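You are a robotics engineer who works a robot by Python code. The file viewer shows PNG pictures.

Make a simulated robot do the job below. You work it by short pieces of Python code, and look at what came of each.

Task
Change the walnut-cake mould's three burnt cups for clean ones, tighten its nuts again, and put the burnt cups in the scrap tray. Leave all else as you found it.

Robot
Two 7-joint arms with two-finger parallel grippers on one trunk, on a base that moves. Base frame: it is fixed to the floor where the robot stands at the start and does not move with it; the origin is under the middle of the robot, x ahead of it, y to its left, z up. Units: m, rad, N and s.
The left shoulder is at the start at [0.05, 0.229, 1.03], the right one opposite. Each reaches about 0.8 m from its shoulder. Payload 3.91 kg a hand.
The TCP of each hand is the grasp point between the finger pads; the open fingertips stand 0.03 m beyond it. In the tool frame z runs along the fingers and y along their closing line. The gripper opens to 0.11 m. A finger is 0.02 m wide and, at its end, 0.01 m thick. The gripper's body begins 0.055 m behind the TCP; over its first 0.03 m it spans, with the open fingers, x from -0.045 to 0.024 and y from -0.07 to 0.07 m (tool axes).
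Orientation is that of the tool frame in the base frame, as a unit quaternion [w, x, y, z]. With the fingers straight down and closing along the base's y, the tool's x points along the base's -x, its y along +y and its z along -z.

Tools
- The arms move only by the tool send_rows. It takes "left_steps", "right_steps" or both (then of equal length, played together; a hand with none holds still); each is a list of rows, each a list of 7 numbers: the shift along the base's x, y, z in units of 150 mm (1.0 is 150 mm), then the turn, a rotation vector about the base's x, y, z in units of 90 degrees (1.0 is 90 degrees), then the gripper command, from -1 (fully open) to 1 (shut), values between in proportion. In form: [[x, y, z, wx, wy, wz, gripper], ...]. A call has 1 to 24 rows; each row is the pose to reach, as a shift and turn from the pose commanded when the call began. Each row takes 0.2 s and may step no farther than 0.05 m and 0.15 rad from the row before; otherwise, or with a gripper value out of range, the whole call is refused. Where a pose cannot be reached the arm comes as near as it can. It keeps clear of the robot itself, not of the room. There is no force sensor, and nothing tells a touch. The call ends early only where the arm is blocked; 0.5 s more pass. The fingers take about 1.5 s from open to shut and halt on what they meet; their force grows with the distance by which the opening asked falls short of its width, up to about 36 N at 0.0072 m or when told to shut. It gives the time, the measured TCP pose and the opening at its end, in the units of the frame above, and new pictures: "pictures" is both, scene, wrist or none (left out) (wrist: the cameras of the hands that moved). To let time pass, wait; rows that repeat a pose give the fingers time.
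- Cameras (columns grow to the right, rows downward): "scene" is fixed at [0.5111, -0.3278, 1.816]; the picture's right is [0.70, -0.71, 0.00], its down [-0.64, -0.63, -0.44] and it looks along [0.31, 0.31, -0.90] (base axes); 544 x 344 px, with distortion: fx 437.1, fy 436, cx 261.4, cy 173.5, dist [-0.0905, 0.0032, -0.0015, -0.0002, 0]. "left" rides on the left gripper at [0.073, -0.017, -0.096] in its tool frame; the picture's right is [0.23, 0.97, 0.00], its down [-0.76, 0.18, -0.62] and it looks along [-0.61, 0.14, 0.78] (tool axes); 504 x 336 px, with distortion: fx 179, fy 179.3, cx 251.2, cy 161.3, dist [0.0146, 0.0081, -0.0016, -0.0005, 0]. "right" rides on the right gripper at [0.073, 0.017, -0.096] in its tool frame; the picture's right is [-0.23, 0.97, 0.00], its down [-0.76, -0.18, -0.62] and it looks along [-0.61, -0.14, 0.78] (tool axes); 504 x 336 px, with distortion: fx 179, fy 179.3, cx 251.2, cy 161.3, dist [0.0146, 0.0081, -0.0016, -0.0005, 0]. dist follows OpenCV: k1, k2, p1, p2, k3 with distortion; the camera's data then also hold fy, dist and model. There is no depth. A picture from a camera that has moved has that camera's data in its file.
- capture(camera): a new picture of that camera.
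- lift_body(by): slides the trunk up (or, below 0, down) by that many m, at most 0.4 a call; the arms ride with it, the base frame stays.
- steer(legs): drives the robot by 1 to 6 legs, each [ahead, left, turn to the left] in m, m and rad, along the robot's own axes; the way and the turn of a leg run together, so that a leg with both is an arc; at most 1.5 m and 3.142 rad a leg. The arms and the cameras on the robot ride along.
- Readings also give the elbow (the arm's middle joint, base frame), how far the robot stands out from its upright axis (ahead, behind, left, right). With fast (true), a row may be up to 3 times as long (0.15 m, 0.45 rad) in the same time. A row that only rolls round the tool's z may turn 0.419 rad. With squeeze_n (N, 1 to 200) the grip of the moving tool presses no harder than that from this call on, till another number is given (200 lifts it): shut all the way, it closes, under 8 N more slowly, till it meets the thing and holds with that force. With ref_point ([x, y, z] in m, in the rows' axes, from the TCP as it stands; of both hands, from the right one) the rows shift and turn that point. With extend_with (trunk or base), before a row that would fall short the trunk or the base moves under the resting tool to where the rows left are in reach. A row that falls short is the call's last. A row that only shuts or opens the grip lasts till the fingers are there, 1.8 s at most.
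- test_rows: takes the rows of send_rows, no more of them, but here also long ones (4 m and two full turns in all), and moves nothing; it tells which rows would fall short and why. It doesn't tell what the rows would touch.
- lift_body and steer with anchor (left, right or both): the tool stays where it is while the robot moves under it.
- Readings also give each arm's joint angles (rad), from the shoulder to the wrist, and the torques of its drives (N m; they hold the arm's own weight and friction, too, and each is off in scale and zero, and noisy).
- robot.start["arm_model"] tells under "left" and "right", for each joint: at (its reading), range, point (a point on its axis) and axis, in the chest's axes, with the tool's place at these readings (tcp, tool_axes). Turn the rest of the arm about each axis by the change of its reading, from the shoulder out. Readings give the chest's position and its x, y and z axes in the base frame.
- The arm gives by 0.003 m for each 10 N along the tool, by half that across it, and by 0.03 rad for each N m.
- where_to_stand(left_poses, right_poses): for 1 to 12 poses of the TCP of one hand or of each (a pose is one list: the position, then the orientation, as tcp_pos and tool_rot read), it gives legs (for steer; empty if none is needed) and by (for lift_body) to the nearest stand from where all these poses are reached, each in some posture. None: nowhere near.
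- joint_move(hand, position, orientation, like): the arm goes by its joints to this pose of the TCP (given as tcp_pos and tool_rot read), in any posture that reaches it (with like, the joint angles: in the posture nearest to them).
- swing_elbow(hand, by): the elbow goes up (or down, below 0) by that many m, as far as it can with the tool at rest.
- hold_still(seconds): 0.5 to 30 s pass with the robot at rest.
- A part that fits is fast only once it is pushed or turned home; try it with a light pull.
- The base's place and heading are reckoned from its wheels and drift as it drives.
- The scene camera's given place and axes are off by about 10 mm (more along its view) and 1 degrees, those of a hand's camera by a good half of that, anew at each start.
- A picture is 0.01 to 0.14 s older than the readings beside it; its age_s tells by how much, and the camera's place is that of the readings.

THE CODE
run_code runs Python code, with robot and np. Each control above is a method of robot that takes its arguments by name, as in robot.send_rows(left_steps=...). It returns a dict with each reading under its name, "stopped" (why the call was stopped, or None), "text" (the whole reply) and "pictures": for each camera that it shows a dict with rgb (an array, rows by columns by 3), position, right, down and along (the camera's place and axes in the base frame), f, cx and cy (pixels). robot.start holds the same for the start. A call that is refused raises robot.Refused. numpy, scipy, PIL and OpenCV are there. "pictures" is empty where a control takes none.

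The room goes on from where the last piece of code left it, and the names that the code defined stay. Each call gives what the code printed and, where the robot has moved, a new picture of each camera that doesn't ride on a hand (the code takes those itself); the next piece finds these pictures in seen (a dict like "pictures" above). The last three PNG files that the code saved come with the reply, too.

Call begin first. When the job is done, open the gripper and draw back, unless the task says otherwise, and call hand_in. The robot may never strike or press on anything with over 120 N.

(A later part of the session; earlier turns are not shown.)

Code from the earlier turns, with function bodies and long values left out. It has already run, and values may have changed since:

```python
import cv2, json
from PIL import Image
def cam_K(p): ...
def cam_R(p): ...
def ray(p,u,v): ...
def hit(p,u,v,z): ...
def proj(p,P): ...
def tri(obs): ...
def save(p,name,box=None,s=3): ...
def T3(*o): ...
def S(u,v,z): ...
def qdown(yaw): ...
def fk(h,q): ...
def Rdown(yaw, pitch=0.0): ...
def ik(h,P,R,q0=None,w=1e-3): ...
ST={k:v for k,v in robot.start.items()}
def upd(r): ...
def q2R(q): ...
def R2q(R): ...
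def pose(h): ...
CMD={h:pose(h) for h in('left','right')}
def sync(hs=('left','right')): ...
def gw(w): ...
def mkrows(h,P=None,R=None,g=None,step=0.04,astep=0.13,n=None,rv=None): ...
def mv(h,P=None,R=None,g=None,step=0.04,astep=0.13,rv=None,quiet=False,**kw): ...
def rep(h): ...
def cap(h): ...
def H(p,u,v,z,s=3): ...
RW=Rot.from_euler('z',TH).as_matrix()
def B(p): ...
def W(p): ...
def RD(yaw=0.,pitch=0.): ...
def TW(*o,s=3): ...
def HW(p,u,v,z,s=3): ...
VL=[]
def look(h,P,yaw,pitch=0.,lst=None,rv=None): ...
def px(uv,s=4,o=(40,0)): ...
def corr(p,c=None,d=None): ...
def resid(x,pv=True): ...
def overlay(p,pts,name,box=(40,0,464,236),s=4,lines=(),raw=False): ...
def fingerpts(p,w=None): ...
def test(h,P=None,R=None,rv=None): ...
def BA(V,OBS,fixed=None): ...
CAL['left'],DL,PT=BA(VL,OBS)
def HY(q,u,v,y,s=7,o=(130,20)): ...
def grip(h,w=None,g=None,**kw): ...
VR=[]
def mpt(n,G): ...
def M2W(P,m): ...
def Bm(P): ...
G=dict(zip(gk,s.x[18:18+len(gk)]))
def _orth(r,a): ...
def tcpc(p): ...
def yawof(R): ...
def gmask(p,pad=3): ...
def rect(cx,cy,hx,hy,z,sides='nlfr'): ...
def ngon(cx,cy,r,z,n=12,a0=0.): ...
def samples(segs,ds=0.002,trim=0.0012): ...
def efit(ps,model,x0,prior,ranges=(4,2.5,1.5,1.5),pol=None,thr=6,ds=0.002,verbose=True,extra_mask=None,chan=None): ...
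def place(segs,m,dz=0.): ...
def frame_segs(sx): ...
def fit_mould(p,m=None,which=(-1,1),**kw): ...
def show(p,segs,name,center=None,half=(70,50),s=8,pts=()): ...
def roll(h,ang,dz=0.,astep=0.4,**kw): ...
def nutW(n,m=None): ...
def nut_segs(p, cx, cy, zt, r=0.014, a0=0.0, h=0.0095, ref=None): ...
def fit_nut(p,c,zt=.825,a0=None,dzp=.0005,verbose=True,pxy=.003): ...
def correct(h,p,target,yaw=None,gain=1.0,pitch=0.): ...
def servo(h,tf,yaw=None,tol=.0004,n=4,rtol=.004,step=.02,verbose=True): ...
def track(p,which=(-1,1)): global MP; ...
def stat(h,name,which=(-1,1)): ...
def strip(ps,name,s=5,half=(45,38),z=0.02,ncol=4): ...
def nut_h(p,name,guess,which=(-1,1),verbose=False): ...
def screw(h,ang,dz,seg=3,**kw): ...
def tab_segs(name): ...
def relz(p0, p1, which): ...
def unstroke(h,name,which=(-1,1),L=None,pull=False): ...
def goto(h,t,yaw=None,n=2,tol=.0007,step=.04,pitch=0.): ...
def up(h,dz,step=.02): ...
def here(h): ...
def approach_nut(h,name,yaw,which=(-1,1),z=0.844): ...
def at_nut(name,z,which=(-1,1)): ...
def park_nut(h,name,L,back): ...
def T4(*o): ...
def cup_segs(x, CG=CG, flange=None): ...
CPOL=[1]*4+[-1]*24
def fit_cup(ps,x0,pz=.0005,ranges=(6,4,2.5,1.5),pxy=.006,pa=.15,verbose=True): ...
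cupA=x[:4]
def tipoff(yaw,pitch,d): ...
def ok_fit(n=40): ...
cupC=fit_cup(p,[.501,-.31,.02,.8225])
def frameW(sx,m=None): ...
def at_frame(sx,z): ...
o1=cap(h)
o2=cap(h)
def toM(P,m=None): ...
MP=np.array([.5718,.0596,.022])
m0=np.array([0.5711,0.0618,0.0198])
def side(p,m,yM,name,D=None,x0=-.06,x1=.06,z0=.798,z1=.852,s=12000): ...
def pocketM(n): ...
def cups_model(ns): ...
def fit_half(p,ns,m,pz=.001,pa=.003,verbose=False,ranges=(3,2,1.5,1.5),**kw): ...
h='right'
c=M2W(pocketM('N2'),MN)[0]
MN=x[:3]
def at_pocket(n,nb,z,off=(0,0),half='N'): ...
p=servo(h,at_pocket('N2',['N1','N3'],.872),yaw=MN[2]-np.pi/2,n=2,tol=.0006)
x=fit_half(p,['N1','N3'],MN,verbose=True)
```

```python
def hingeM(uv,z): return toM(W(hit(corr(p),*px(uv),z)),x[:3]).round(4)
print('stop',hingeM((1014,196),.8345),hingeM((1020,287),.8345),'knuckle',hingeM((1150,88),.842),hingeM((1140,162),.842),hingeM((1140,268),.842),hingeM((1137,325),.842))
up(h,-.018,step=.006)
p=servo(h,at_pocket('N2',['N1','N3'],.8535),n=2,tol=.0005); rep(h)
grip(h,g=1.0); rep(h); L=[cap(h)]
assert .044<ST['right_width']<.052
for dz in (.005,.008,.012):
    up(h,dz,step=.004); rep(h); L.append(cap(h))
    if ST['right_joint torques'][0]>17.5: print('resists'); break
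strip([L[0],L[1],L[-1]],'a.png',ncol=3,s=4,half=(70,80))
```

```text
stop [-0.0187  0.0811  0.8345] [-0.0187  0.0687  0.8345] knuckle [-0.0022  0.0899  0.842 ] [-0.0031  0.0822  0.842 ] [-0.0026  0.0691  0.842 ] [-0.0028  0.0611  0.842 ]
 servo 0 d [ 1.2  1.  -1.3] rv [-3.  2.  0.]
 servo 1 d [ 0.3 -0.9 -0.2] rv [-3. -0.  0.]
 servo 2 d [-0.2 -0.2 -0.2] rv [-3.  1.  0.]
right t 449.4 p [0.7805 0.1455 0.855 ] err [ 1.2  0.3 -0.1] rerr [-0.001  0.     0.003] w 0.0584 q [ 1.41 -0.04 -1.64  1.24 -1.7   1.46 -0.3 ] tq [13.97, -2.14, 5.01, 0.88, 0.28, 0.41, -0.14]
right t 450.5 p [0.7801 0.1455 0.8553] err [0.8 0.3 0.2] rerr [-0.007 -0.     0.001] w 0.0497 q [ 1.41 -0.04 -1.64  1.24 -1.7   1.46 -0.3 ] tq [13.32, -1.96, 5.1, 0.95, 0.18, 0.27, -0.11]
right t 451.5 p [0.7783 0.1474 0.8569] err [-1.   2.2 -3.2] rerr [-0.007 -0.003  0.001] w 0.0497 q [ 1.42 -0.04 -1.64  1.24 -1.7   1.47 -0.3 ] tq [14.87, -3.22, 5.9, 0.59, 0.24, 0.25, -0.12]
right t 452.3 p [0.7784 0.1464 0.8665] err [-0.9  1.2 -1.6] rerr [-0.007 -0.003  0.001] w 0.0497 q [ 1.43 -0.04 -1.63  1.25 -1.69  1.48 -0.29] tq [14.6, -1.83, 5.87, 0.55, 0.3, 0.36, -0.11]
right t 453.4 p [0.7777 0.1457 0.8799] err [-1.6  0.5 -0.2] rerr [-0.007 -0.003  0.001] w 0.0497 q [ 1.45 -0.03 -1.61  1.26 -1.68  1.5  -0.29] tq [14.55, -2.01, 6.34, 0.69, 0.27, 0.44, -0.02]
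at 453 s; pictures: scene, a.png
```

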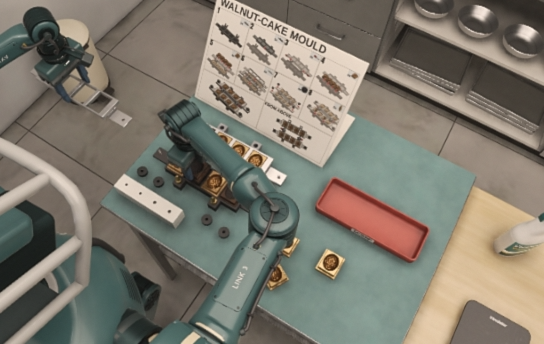

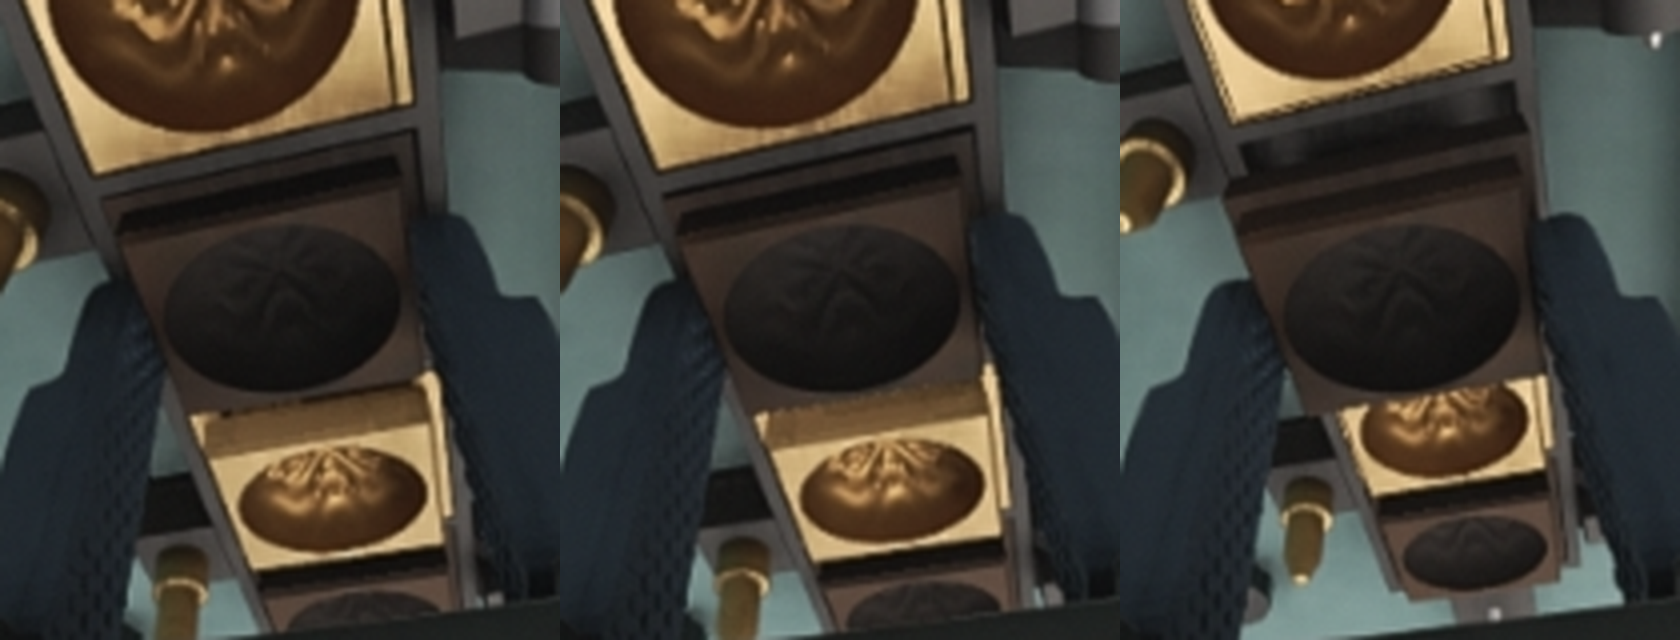

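```python
up(h,.04); pk=cap(h); save(pk,'a.png',box=(150,20,350,170),s=7)
TEMP={}
def set_down(h,xy,yaw,zc=.844,wopen=.06):
    goto(h,[xy[0],xy[1],.92],yaw=yaw,n=0,step=.035)
    goto(h,[xy[0],xy[1],zc+.008],yaw=yaw,n=1,step=.02); t0=ST[h+'_joint torques']
    p=goto(h,[xy[0],xy[1],zc],yaw=yaw,n=0,step=.004); P=here(h); print(P,t0,ST[h+'_joint torques'])
    grip(h,wopen); up(h,.035); p=cap(h); up(h,.04); return P,p
P,p=set_down(h,(.50,-.395),MN[2]-np.pi/2); TEMP['N2']=P
save(p,'b.png',box=(40,0,464,236),s=3)
```

```text
(array([ 0.50095814, -0.39313662,  0.8445434 ]), np.float64(-1.5510371762329103)) [10.13, 0.6, 6.25, 0.49, 0.16, 0.4, -0.05] [9.46, 0.19, 5.2, 0.72, 0.36, 0.4, -0.02]
at 463 s; pictures: scene, a.png, b.png
```

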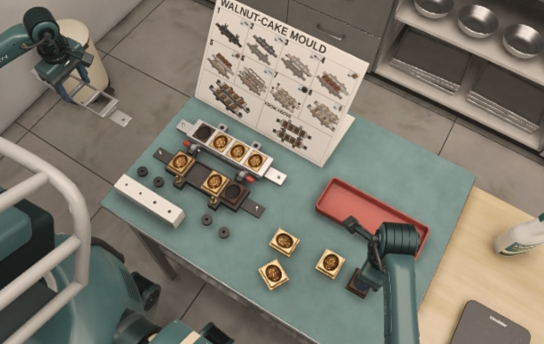

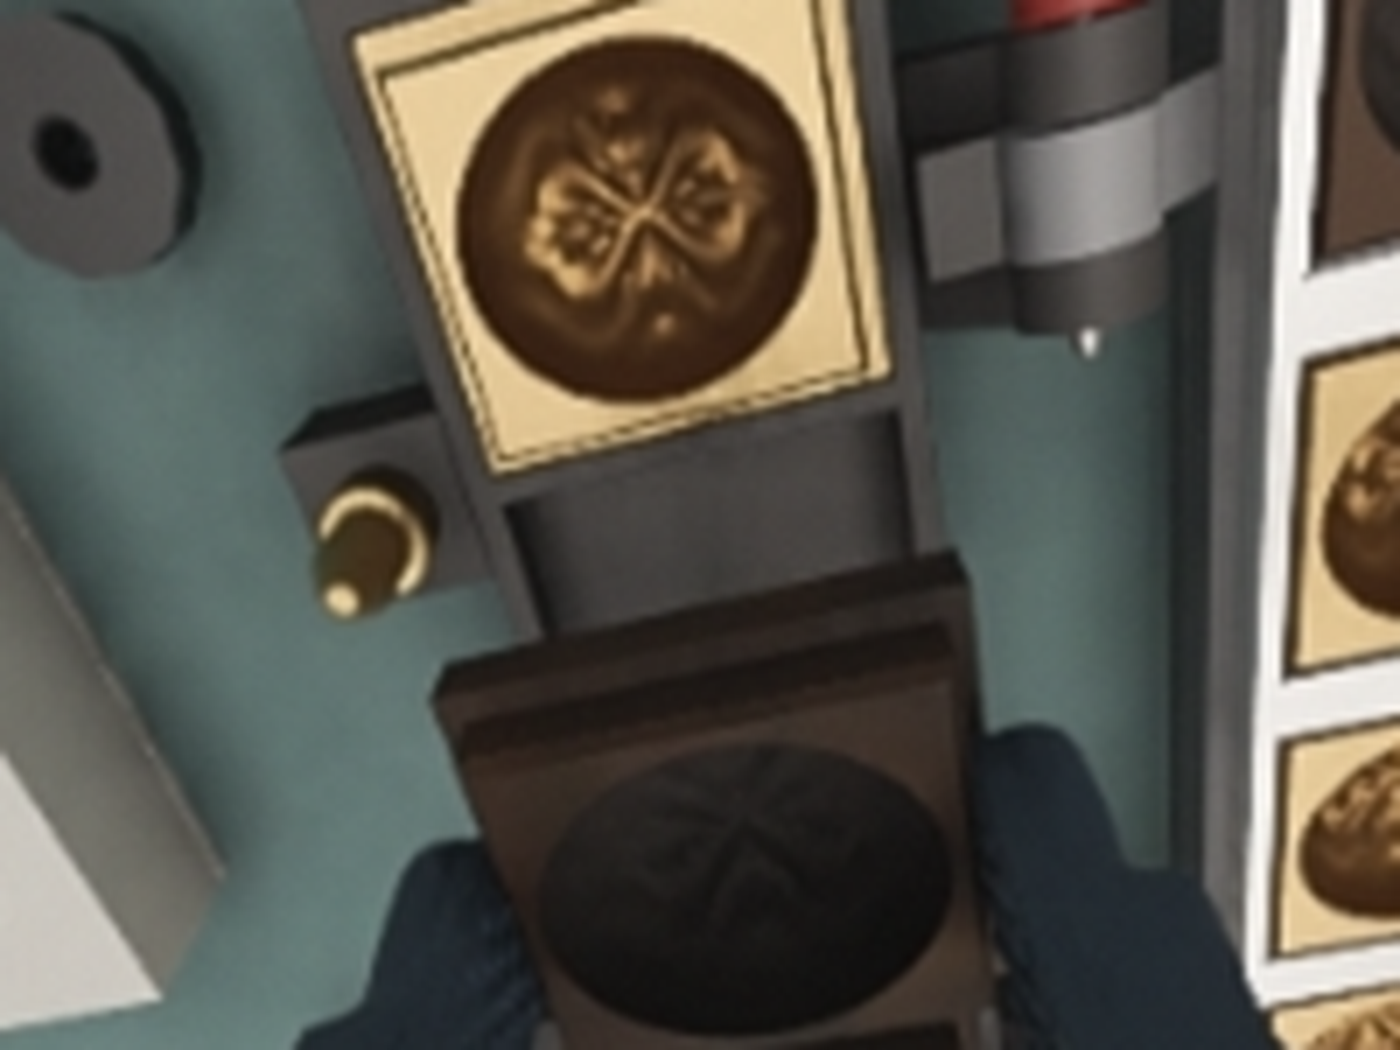

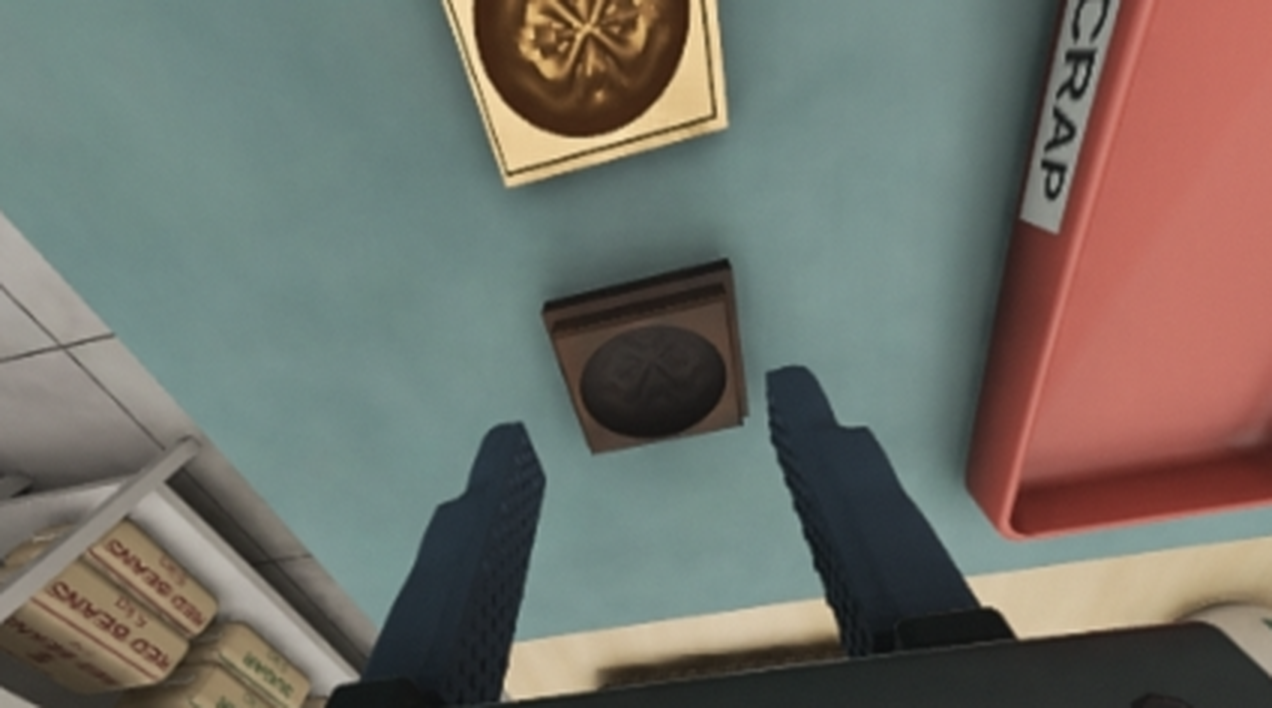

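```python
ZT=.8228
def pick_cup(h,c,yaw,off=0.,wopen=.062,zg=.0215,fitter=None):
    # off: TCP offset from the cup's centre along the tool's x (towards the camera), m
    fitter=fitter or (lambda p,c:fit_cup(p,[c[0],c[1],c[2],ZT],verbose=False,ranges=(5,3,2,1.5)))
    st={'c':np.array(c,float)}
    def gy(): return yaw+((st['c'][2]+np.pi/2-yaw+np.pi/2)%np.pi-np.pi/2)
    def tgt(z):
        c=st['c']; ex=RW.T@RD(gy())[:,0]; return np.array([c[0]+off*ex[0],c[1]+off*ex[1],z+.5*(c[3]-ZT)])
    def tf(z):
        def f(p): st['c']=fitter(p,st['c']); ok_fit(); return tgt(z)
        return f
    grip(h,wopen)
    p=goto(h,tgt(.92),yaw=gy(),n=0); p=goto(h,tf(.88)(p),yaw=gy(),n=0)
    p=goto(h,tf(ZT+zg+.02)(p),yaw=gy(),n=0,step=.02)
    p=servo(h,tf(ZT+zg+.016),yaw=gy(),n=1,tol=.0008,verbose=False)
    up(h,-.016,step=.006)
    p=servo(h,tf(ZT+zg),yaw=gy(),n=2,tol=.0006,rtol=.005)
    grip(h,g=1.0); rep(h); p1=cap(h)
    assert .046<ST[h+'_width']<.052
    c1=fitter(p1,st['c']); P,R=tcpc(p1); rel=R.T@(B(c1[[0,1,3]])-P); ryaw=(c1[2]-yawof(R))%np.pi-np.pi/2
    print('in hand',(rel*1000).round(1),round(ryaw,4),np.round(efit.q,2))
    up(h,.02,step=.006); p2=cap(h); up(h,.055)
    return rel,ryaw,[p,p1,p2]
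def inhand(p,rel,ryaw,pz=.0004):
    P,R=tcpc(p); c=W(P+R@rel); x=fit_cup(p,[c[0],c[1],yawof(R)+np.pi/2+ryaw,c[2]],pz=pz,pxy=.002,pa=.03,ranges=(3,2,1.5),verbose=False)
    return x,R.T@(B(x[[0,1,3]])-P)
rel,ryaw,L=pick_cup(h,cupC,-np.pi/2)
print(inhand(L[2],rel,ryaw),efit.q)
strip(L,'a.png',ncol=3,s=4,half=(70,70))
```

```text
servo 0 d [0.2 0.5 2.1] rv [-3. 10.  1.]
 servo 1 d [-1.  -0.3 -0.3] rv [ 6. -4.  2.]
 servo 2 d [ 1.2  0.2 -0.2] rv [-7. -2.  2.]
right t 469.9 p [ 0.8502 -0.2468  0.8453] err [ 0.2  2.4 -0.5] rerr [-0.    -0.     0.003] w 0.0493 q [ 1.38  1.1  -1.63  1.8  -1.7   1.36 -0.87] tq [9.92, -0.14, 5.75, 0.49, 0.21, 0.31, -0.1]
in hand [ 1.  -0.3 21.2] -0.001 [81.    0.12  1.  ]
(array([ 0.49908475, -0.31268111,  0.02369288,  0.84214655]), array([ 0.00103711, -0.00031946,  0.02106384])) (81, np.float64(0.12913937159416486), np.float64(0.9753086419753086))
at 472 s; pictures: scene, a.png
```

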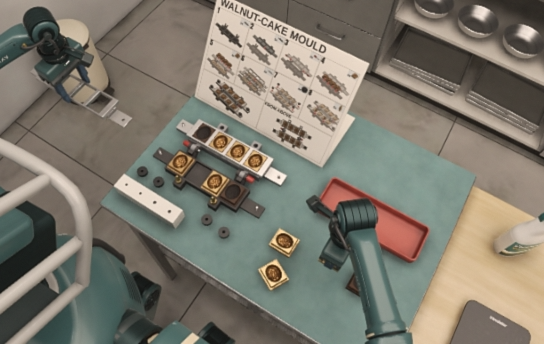

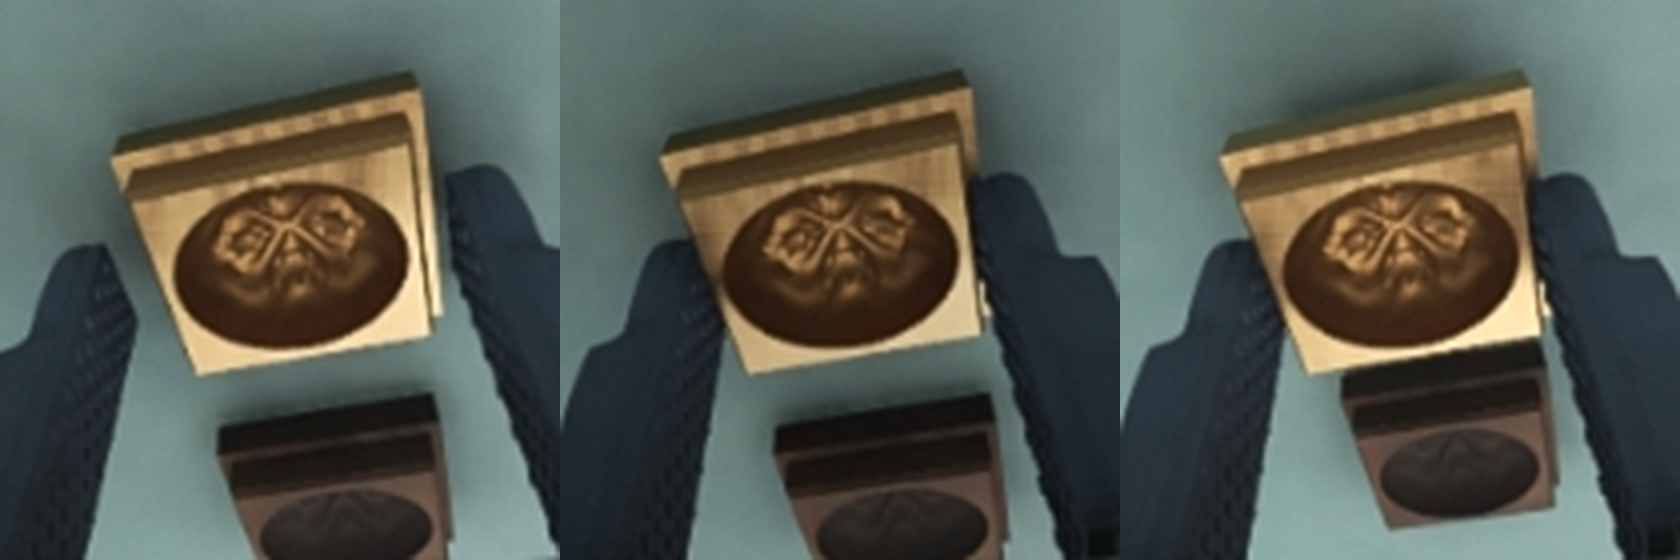

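```python
def held_mask(rel,ryaw):
    def f(p):
        P,R=tcpc(p); m=np.zeros(p['rgb'].shape[:2],np.uint8)
        pts=[P+R@(rel+[sx*b,sy*a_,z]) for sx in(-1,1) for sy in(-1,1) for a_,b,z in((.025,.0215,0),(.0285,.025,.011),(.0285,.025,.0235))]
        cv2.fillConvexPoly(m,cv2.convexHull(proj(corr(p),pts).round().astype(np.int32)),1)
        return cv2.dilate(m,np.ones((5,5),np.uint8))>0
    return f
def cup_err(p,n,nb,m,rel,ryaw):
    x=fit_half(p,nb,m,extra_mask=held_mask(rel,ryaw)); ok_fit(40); c=M2W(pocketM(n),x)[0]+[0,0,x[3]]
    f,r=inhand(p,rel,ryaw); ok_fit(30)
    if np.abs(r-rel).max()>.001: print('   in hand now',(r*1000).round(1))
    return f[[0,1,3]]-c,(f[2]-x[2]+np.pi/2)%np.pi-np.pi/2,x
def align_cup(h,n,nb,m,rel,ryaw,dz,nit=3,tol=.00035):
    for i in range(nit+1):
        p=cap(h); e,ey,x=cup_err(p,n,nb,m,rel,ryaw); P,R=tcpc(p); tilt=np.cross(R[:,2],[0,0,-1.])
        print(' align e',(e*1000).round(1),'yaw %.3f'%ey,'tilt',(RW.T@tilt*1000).round(0)[:2],'tq',ST[h+'_joint torques'][:6])
        if (np.abs(e[:2]).max()<tol and abs(e[2]-dz)<.0012 and abs(ey)<.006) or i==nit: return p,e
        rv=np.array([0,0,-ey*(abs(ey)>.004)])+tilt*(np.abs(tilt).max()>.008)
        d=np.r_[-e[:2],dz-e[2]]*(1 if np.abs(e[:2]).max()>.002 or abs(dz-e[2])>.002 else .75)
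        mv(h,CMD[h][0]+RW@d,rv=rv,step=.008,quiet=True)
def over_pocket(h,n,m,rel,z,yaw):
    c=M2W(pocketM(n),m)[0]; t=c-RW.T@(RD(yaw)@rel); t[2]=z
    return goto(h,t,yaw=yaw,n=0,step=.035)
over_pocket(h,'N2',MN,rel,.92,MN[2]-np.pi/2)
over_pocket(h,'N2',MN,rel,.888,MN[2]-np.pi/2)
align_cup(h,'N2',['N1','N3'],MN,rel,ryaw,.026,nit=1)
p,e=align_cup(h,'N2',['N1','N3'],MN,rel,ryaw,.015,nit=4)
show(p,[],'a.png',center=M2W(pocketM('N2'),MN)[0]+[0,.015,0],half=(90,75),s=7)
```

```text
align e [ 0.4  1.2 32.3] yaw -0.003 tilt [-2. -5.] tq [14.22, -1.39, 6.29, 0.91, 0.32, 0.23]
 align e [-1.2 -0.4 26.2] yaw -0.001 tilt [-3. -7.] tq [14.12, -1.71, 5.99, 0.99, 0.15, 0.21]
 align e [-1.2 -0.4 26.1] yaw -0.001 tilt [-3. -7.] tq [14.12, -1.71, 5.99, 0.99, 0.15, 0.21]
 align e [ 0.6 -1.1 15.1] yaw -0.008 tilt [-2. -4.] tq [14.26, -2.28, 6.32, 0.6, 0.18, 0.27]
 align e [ 0.2 -0.4 14.2] yaw 0.004 tilt [-2. -6.] tq [14.01, -2.58, 5.71, 0.33, 0.19, 0.24]
 align e [-0.6 -0.7 14.7] yaw 0.008 tilt [-3. -5.] tq [14.8, -1.25, 5.82, 0.84, 0.22, 0.39]
 align e [ 0.6 -0.4 14.3] yaw 0.002 tilt [-3. -6.] tq [13.74, -2.74, 5.77, 0.46, 0.2, 0.24]
at 479 s; pictures: scene, a.png
```

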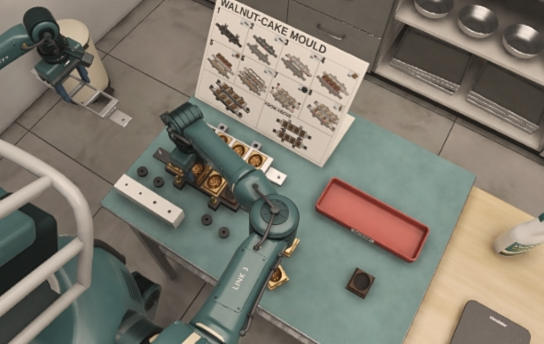

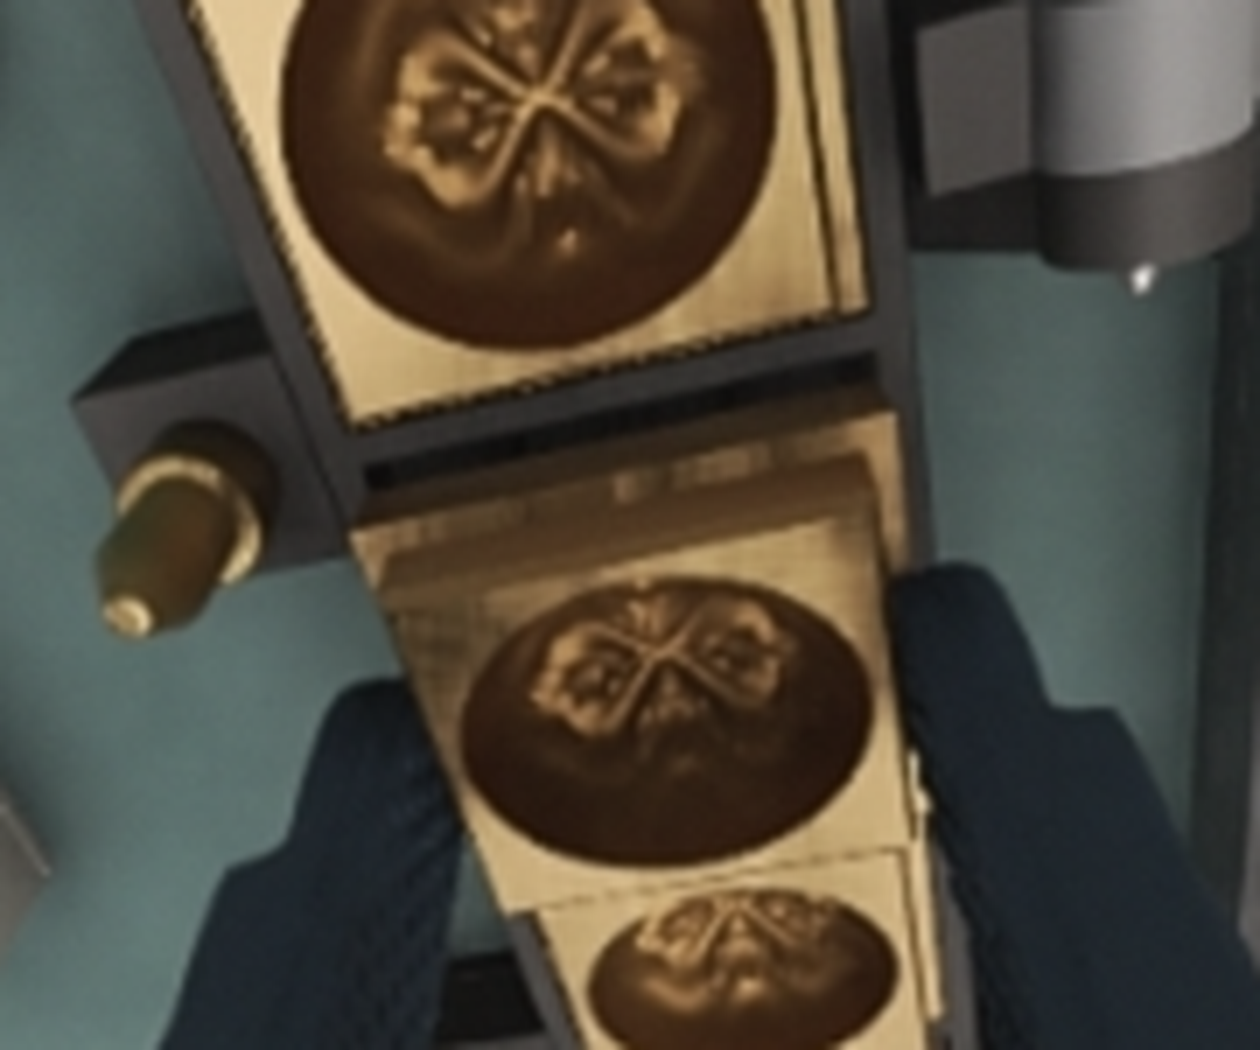

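```python
def lower_cup(h,n,nb,m,rel,ryaw,e,steps=8):
    zc=e[2]; L=[]
    for i in range(steps):
        dz=min(.004,max(zc,0)+.0005)
        lat=-.6*e[:2]*(np.abs(e[:2])>.0003)*(e[2]>.009)
        mv(h,CMD[h][0]+RW@np.r_[lat,-dz],step=.002,quiet=True); zc-=dz
        p=cap(h); e,ey,x=cup_err(p,n,nb,m,rel,ryaw); L.append(p)
        print(' lower cmd %.1f'%(zc*1000),'e',(e*1000).round(1),'yaw %.3f'%ey,'tq',ST[h+'_joint torques'][:6])
        if e[2]-zc>.003: print('blocked'); return False,e,zc,L
        if zc<=0: return True,e,zc,L
    return False,e,zc,L
okk,e,zc,L=lower_cup(h,'N2',['N1','N3'],MN,rel,ryaw,e)
show(L[-1],[],'a.png',center=M2W(pocketM('N2'),MN)[0]+[0,.015,0],half=(90,75),s=6)
```

```text
lower cmd 10.3 e [-0.7  0.5 11.7] yaw 0.004 tq [12.99, -2.18, 5.2, 0.96, 0.35, 0.23]
 lower cmd 6.3 e [-0.2  0.8  7.9] yaw 0.003 tq [13.51, -2.99, 5.28, 0.42, 0.25, 0.39]
 lower cmd 2.3 e [-0.2  0.2  4.4] yaw 0.002 tq [13.71, -1.57, 5.75, 0.82, 0.36, 0.6]
 lower cmd -0.5 e [-0.1  0.3  1.3] yaw 0.002 tq [13.02, -2.19, 4.47, 0.73, 0.04, 0.17]
at 482 s; pictures: scene, a.png
```

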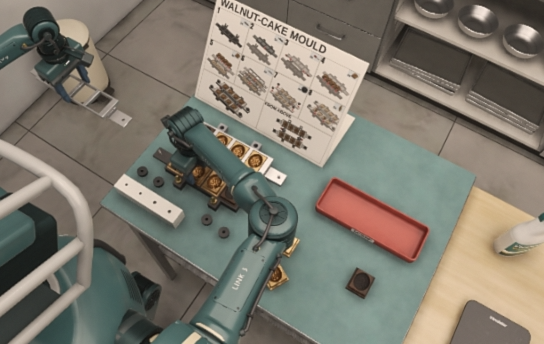

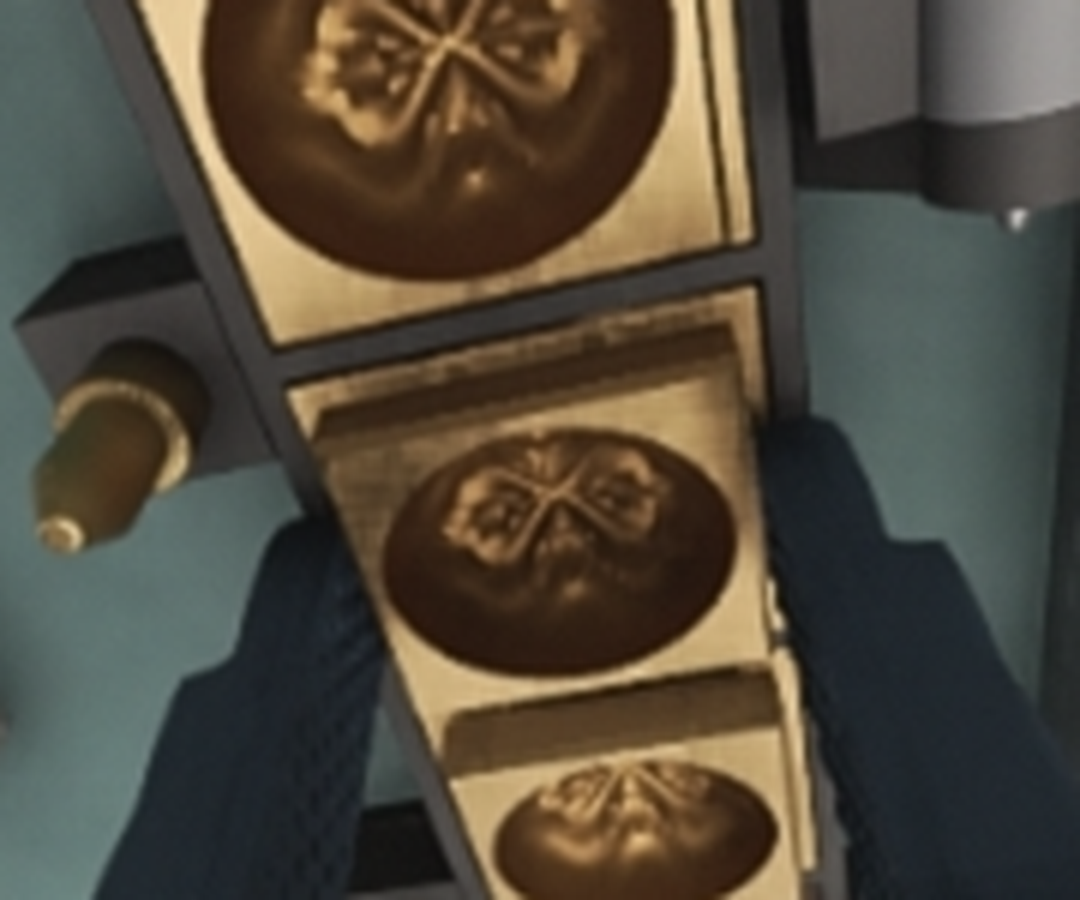

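```python
def seat_release(h,n,nb,m,rel,ryaw,wopen,k=2):
    for i in range(k):
        up(h,-.0015); p=cap(h); e,ey,x=cup_err(p,n,nb,m,rel,ryaw); print(' seat',(e*1000).round(1),ST[h+'_joint torques'][:6])
    up(h,.001)
    grip(h,wopen); up(h,.018,step=.005); up(h,.03); p=cap(h)
    x=fit_half(p,nb,m); c=M2W(pocketM(n),x)[0]+[0,0,x[3]]
    f=fit_cup(p,[c[0],c[1],x[2],c[2]],pz=.003,ranges=(3,2,1.5),verbose=False); print('seated err',((f[[0,1,3]]-c)*1000).round(1),round(f[2]-x[2],3),np.round(efit.q,2))
    return p
p=seat_release(h,'N2',['N1','N3'],MN,rel,ryaw,.058)
save(p,'a.png',box=(100,0,400,200),s=4)
c=M2W(pocketM('N4')+[-.001,-.0135,0],MN)[0]
grip(h,.0545)
p=goto(h,[c[0],c[1],.90],yaw=MN[2]-np.pi/2,n=0)
up(h,-.025)
p=servo(h,at_pocket('N4',['N2','N3'],.872,off=(-.001,-.0135)),yaw=MN[2]-np.pi/2,n=2,tol=.0006); rep(h)
x=fit_half(p,['N2','N3'],MN,verbose=True); P,R=tcpc(p); w=ST['right_width']/2
foot=np.concatenate([np.array(rect(*W(P+R@[0,sy*(w+.005),0])[:2],.005,.01,.8245)) for sy in(-1,1)])
show(p,np.r_[place(cups_model(['N3','N4'])[0],x[:3],x[3]),foot],'b.png',center=c,half=(90,75),s=7)
```

```text
seat [-0.1  0.2  1.1] [11.29, -3.13, 4.28, 0.15, 0.23, -0.08]
 seat [-0.1  0.6  1.1] [10.78, -3.48, 3.66, 0.02, 0.2, -0.18]
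seated err [-0.5  0.7  1.5] 0.003 [122.     0.15   0.84]
 servo 0 d [ 1.1 -2.2 -4.7] rv [ 2.  1. -4.]
 servo 1 d [-0.5  0.1  0.4] rv [ 1.  3. -3.]
right t 488.8 p [0.8078 0.0272 0.872 ] err [ 0.4  1.1 -0.6] rerr [-0.007 -0.006  0.002] w 0.0543 q [ 1.46  0.35 -1.62  1.59 -1.68  1.48 -0.34] tq [13.27, -1.81, 6.07, 0.42, 0.17, 0.29, -0.09]
efit n 83 med|e| 0.14 inl 0.88 x [ 5.709e-01  6.140e-02  2.090e-02 -2.000e-04]
at 489 s; pictures: scene, a.png, b.png
```

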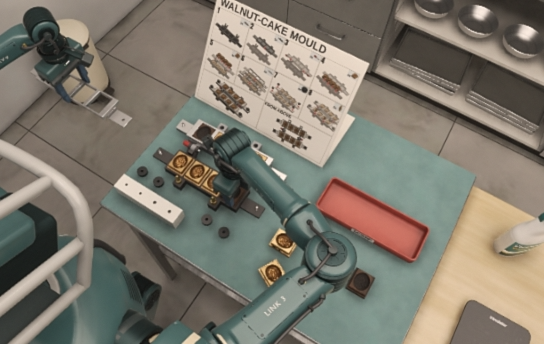

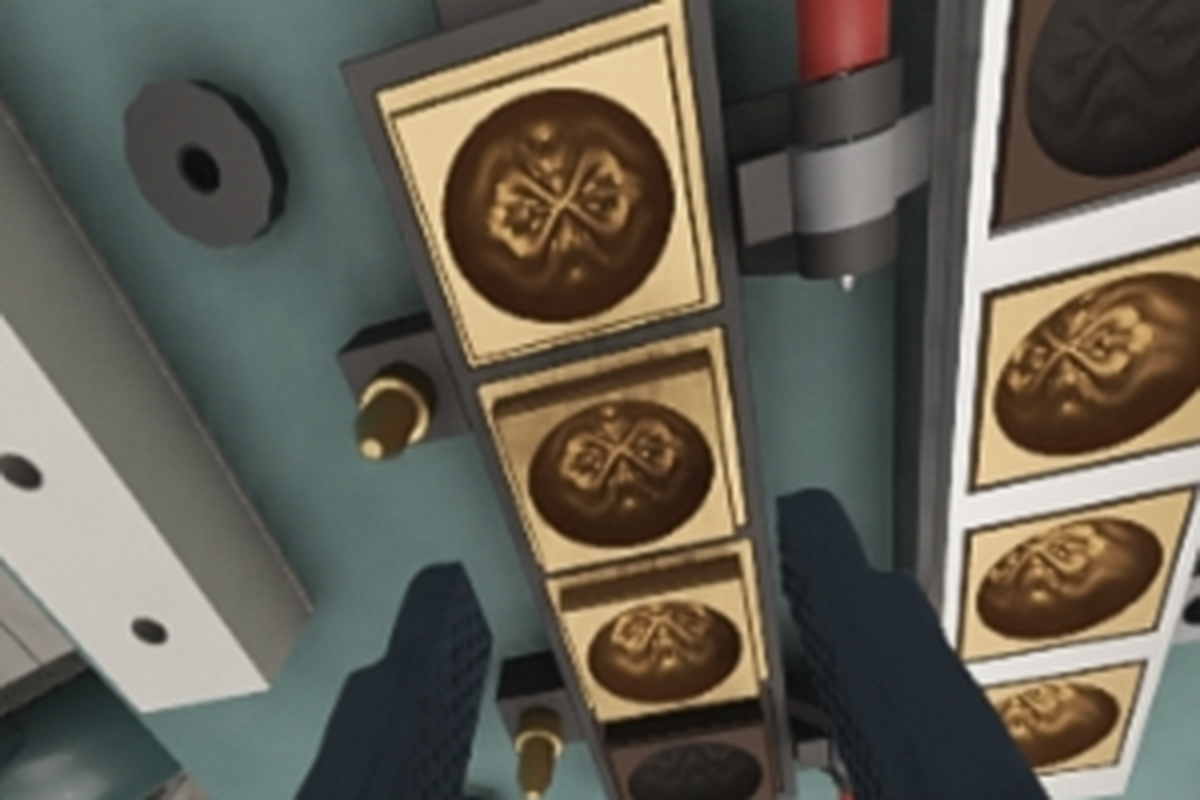

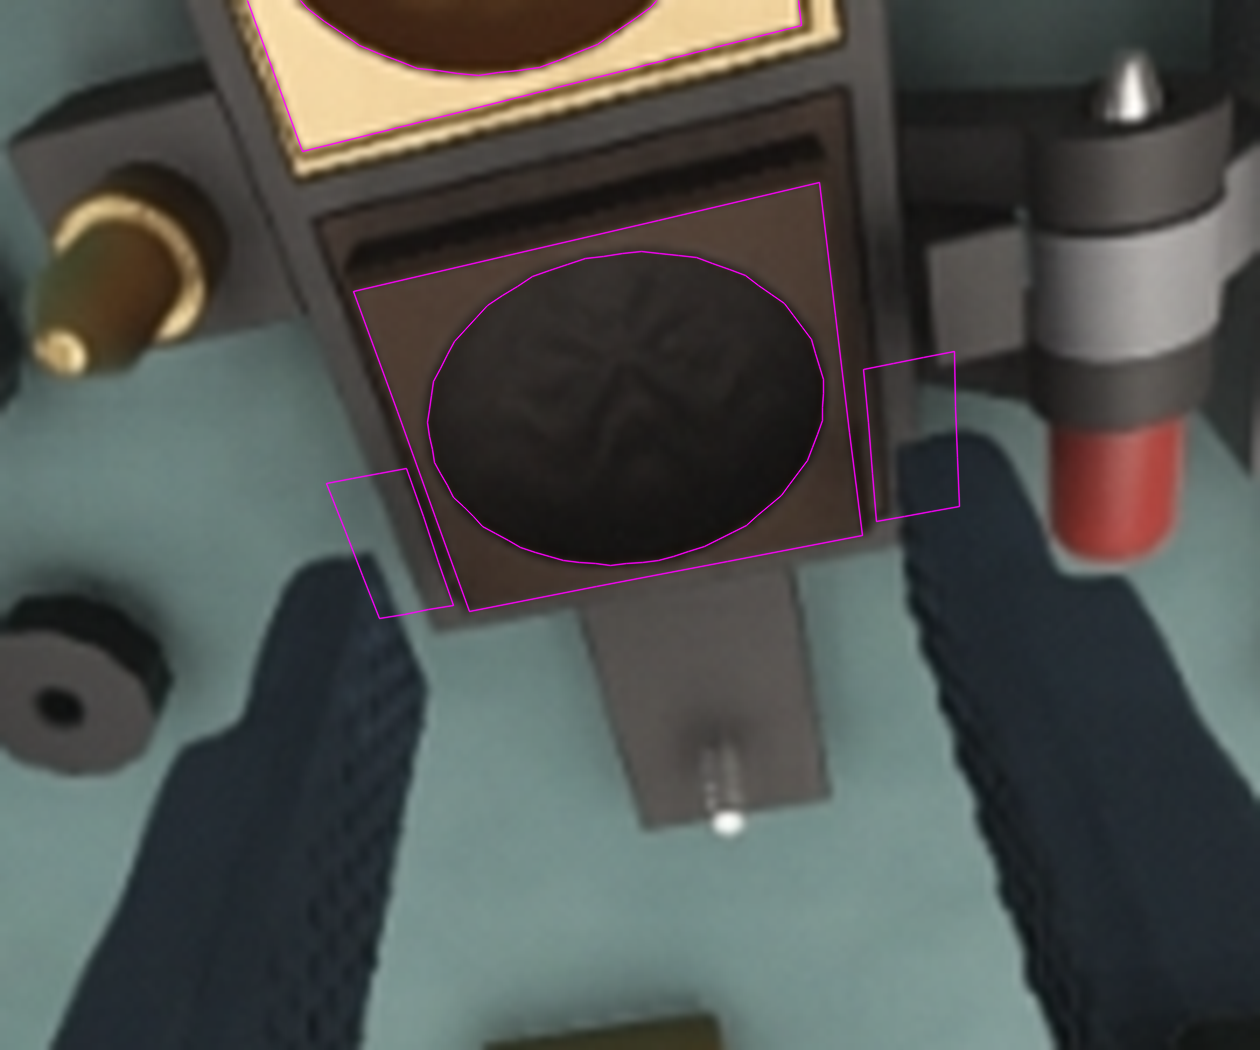

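```python
up(h,-.008,step=.004)
p=servo(h,at_pocket('N4',['N3'],.864,off=(-.0007,-.0135)),n=2,tol=.0005); t0=ST['right_joint torques']
up(h,-.009,step=.003); rep(h); print(t0)
p=servo(h,at_pocket('N4',['N3'],.855,off=(-.0003,-.0135)),n=1,tol=.0007); rep(h)
grip(h,g=1.0); rep(h); L=[p,cap(h)]; zN4=here(h)[0][2]
assert .044<ST['right_width']<.052
for dz in (.005,.008,.012):
    up(h,dz,step=.004); rep(h); L.append(cap(h))
    if ST['right_joint torques'][0]>17.5: print('resists'); break
strip([L[0],L[1],L[-1]],'a.png',ncol=3,s=4,half=(70,80))
```

```text
servo 0 d [0.8 0.9 0.4] rv [2. 3. 0.]
 servo 1 d [ 0.4 -0.7 -0.3] rv [3. 3. 0.]
 servo 2 d [-0.2 -0.  -0.6] rv [3. 2. 0.]
right t 491.8 p [0.8094 0.0281 0.8569] err [0.9 1.6 1.3] rerr [-0.007 -0.006  0.005] w 0.0543 q [ 1.43  0.34 -1.64  1.58 -1.7   1.46 -0.34] tq [12.84, -1.24, 5.81, 0.66, 0.14, 0.29, -0.1]
[13.75, -0.86, 6.13, 0.69, 0.21, 0.27, -0.07]
 servo 0 d [ 0.   0.2 -0.4] rv [2. 3. 0.]
right t 491.8 p [0.8094 0.0281 0.8569] err [0.9 1.6 1.3] rerr [-0.007 -0.006  0.005] w 0.0543 q [ 1.43  0.34 -1.64  1.58 -1.7   1.46 -0.34] tq [12.84, -1.24, 5.81, 0.66, 0.14, 0.29, -0.1]
right t 492.8 p [0.8097 0.0281 0.8569] err [1.2 1.6 1.3] rerr [-0.007 -0.006  0.002] w 0.0495 q [ 1.43  0.34 -1.64  1.57 -1.7   1.46 -0.34] tq [13.91, -1.58, 6.24, 1.26, 0.24, 0.29, -0.06]
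right t 493.5 p [0.8089 0.0285 0.8596] err [ 0.4  2.  -1. ] rerr [-0.007 -0.006  0.002] w 0.0495 q [ 1.44  0.34 -1.63  1.58 -1.7   1.47 -0.34] tq [14.37, -1.2, 6.45, 0.84, 0.29, 0.4, -0.09]
right t 494.4 p [0.8081 0.0254 0.868 ] err [-0.4 -1.1 -0.6] rerr [-0.007 -0.006  0.002] w 0.0495 q [ 1.45  0.35 -1.63  1.59 -1.69  1.48 -0.34] tq [14.12, -1.29, 6.42, 0.93, 0.2, 0.34, -0.08]
right t 495.6 p [0.8104 0.0283 0.8818] err [1.9 1.8 1.2] rerr [-0.007 -0.006  0.002] w 0.0495 q [ 1.47  0.35 -1.61  1.59 -1.67  1.5  -0.34] tq [14.42, -1.53, 6.32, 0.23, 0.28, 0.35, -0.09]
at 496 s; pictures: scene, a.png
```

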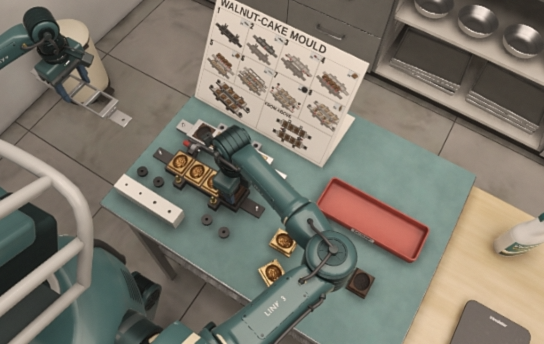

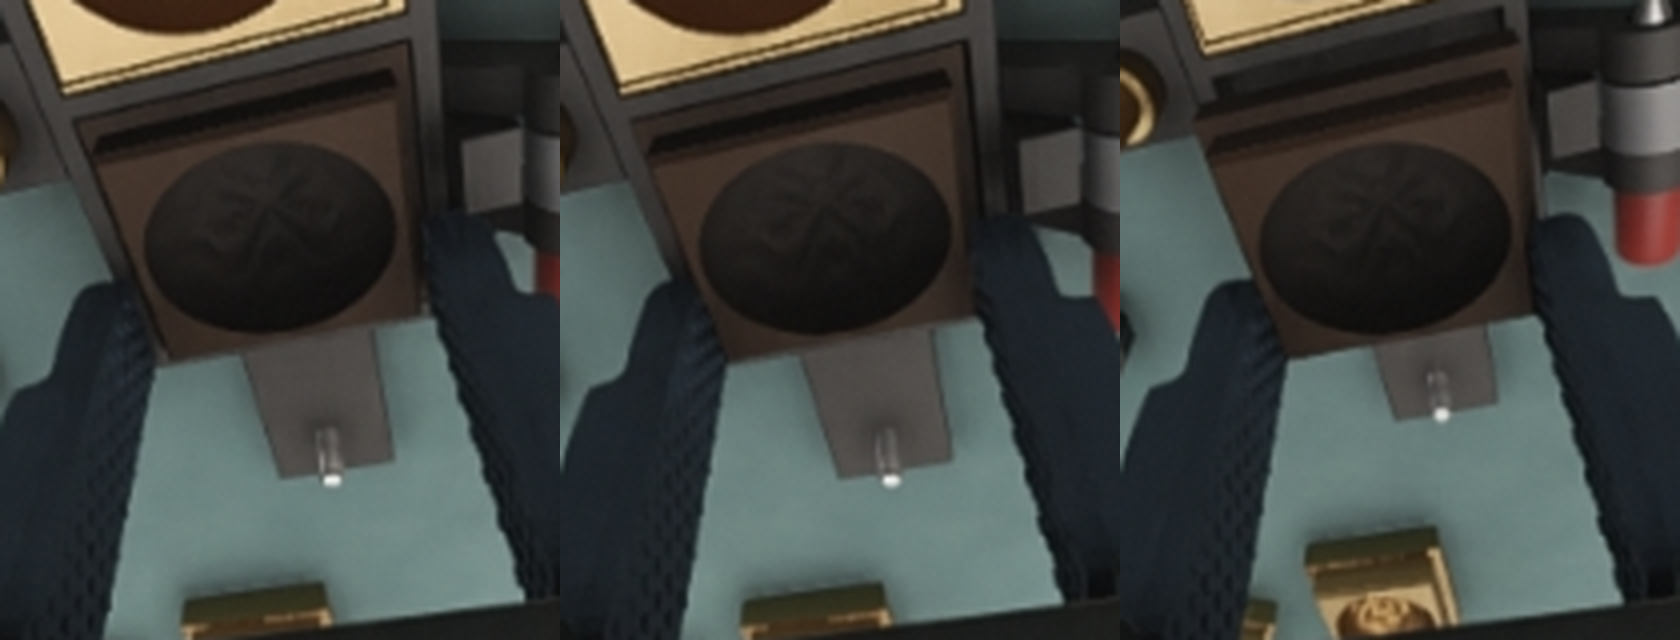

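```python
up(h,.04); print(zN4)
P,p=set_down(h,(.50,-.325),MN[2]-np.pi/2,zc=.8455); TEMP['N4']=(P[0]+[0,.0135,0],P[1])
goto(h,[.50,-.20,.93],yaw=0.01,n=0); p=cap(h); cupA=fit_cup(p,cupA); ok_fit()
rel,ryaw,L=pick_cup(h,cupA,0.01,off=-.0135,zg=.0228)
print(inhand(L[2],rel,ryaw),efit.q)
strip(L,'a.png',ncol=3,s=4,half=(70,80))
```

```text
0.8556776377146766
(array([ 0.4991873 , -0.3235478 ,  0.84616606]), np.float64(-1.5484184098959601)) [10.08, -0.26, 5.82, 0.85, 0.13, 0.22, -0.03] [10.12, -0.46, 6.24, 0.43, 0.15, 0.22, -0.11]
efit n 122 med|e| 0.12 inl 0.94 x [ 0.4861 -0.1949  1.5804  0.8229]
 servo 0 d [ 0.9 -0.1 -2.2] rv [-5.  3. -6.]
 servo 1 d [-0.1  0.6  0.1] rv [-0. -4.  3.]
right t 512.8 p [ 0.824  -0.1328  0.8457] err [ 0.  -0.  -1.1] rerr [ 0.001 -0.002 -0.   ] w 0.0492 q [ 1.35  0.82 -1.6   1.84 -1.76  1.43 -2.11] tq [11.57, -0.95, 5.7, 1.16, 0.17, 0.31, -0.1]
in hand [13.6 -0.3 22.3] -0.0005 [95.    0.15  0.98]
(array([ 0.48806106, -0.19399689,  1.57393928,  0.84481056]), array([ 0.01366774, -0.00026513,  0.02224398])) (95, np.float64(0.13738962261756216), np.float64(0.9578947368421052))
at 515 s; pictures: scene, a.png
```

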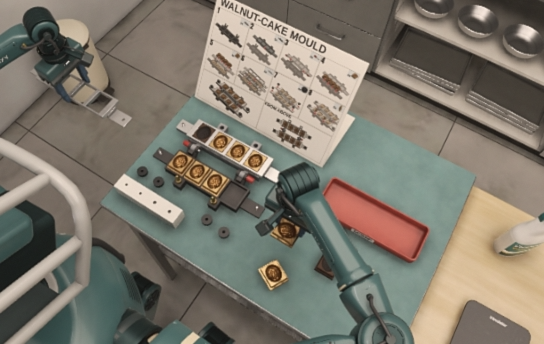

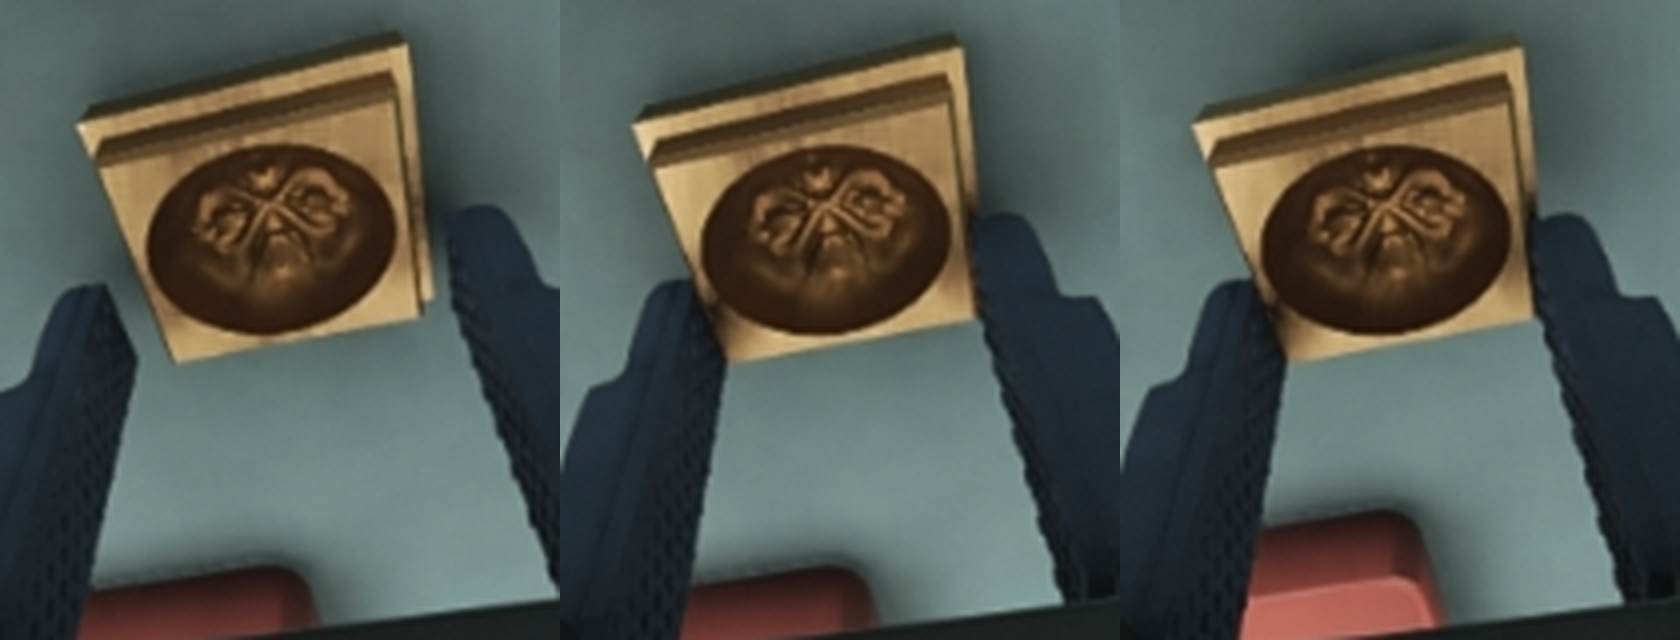

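```python
MN=np.array([.5715,.0607,.0208])
over_pocket(h,'N4',MN,rel,.92,MN[2]-np.pi/2)
over_pocket(h,'N4',MN,rel,.888,MN[2]-np.pi/2)
align_cup(h,'N4',['N3'],MN,rel,ryaw,.026,nit=1)
p,e=align_cup(h,'N4',['N3'],MN,rel,ryaw,.015,nit=4,tol=.0004)
show(p,[],'a.png',center=M2W(pocketM('N4'),MN)[0]+[0,.01,0],half=(90,75),s=6)
okk,e,zc,L=lower_cup(h,'N4',['N3'],MN,rel,ryaw,e)
show(L[-1],[],'b.png',center=M2W(pocketM('N4'),MN)[0]+[0,.01,0],half=(90,75),s=6)
```

```text
align e [ 0.3 -0.3 35.1] yaw 0.005 tilt [1. 3.] tq [13.65, -1.39, 5.91, 0.52, 0.09, 0.23]
 align e [-0.5  0.5 26.1] yaw -0.002 tilt [-0.  2.] tq [13.62, -1.74, 6.29, 0.46, 0.16, 0.24]
 align e [-0.5  0.5 26.2] yaw -0.002 tilt [-0.  2.] tq [13.62, -1.74, 6.29, 0.46, 0.16, 0.24]
 align e [ 0.5 -0.5 15.1] yaw -0.003 tilt [1. 3.] tq [14.14, -1.13, 6.27, 1.33, 0.19, 0.26]
 align e [ 0.1  0.4 14.9] yaw -0.002 tilt [2. 2.] tq [13.85, -2.26, 5.8, 0.55, 0.16, 0.26]
 lower cmd 10.9 e [0.5 0.4 9.9] yaw -0.001 tq [13.5, -1.99, 6.05, 0.82, 0.21, 0.29]
 lower cmd 6.9 e [-0.3  0.   6.9] yaw -0.002 tq [12.39, -1.67, 5.1, 1.1, 0.64, 0.67]
 lower cmd 2.9 e [-0.3  0.1  2.3] yaw -0.002 tq [12.33, -1.16, 5.39, 1.14, 0.58, 0.78]
 lower cmd -0.5 e [-0.3 -0.1  0.6] yaw -0.002 tq [10.76, -1.1, 4.56, 0.95, 0.53, 0.57]
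at 524 s; pictures: scene, a.png, b.png
```

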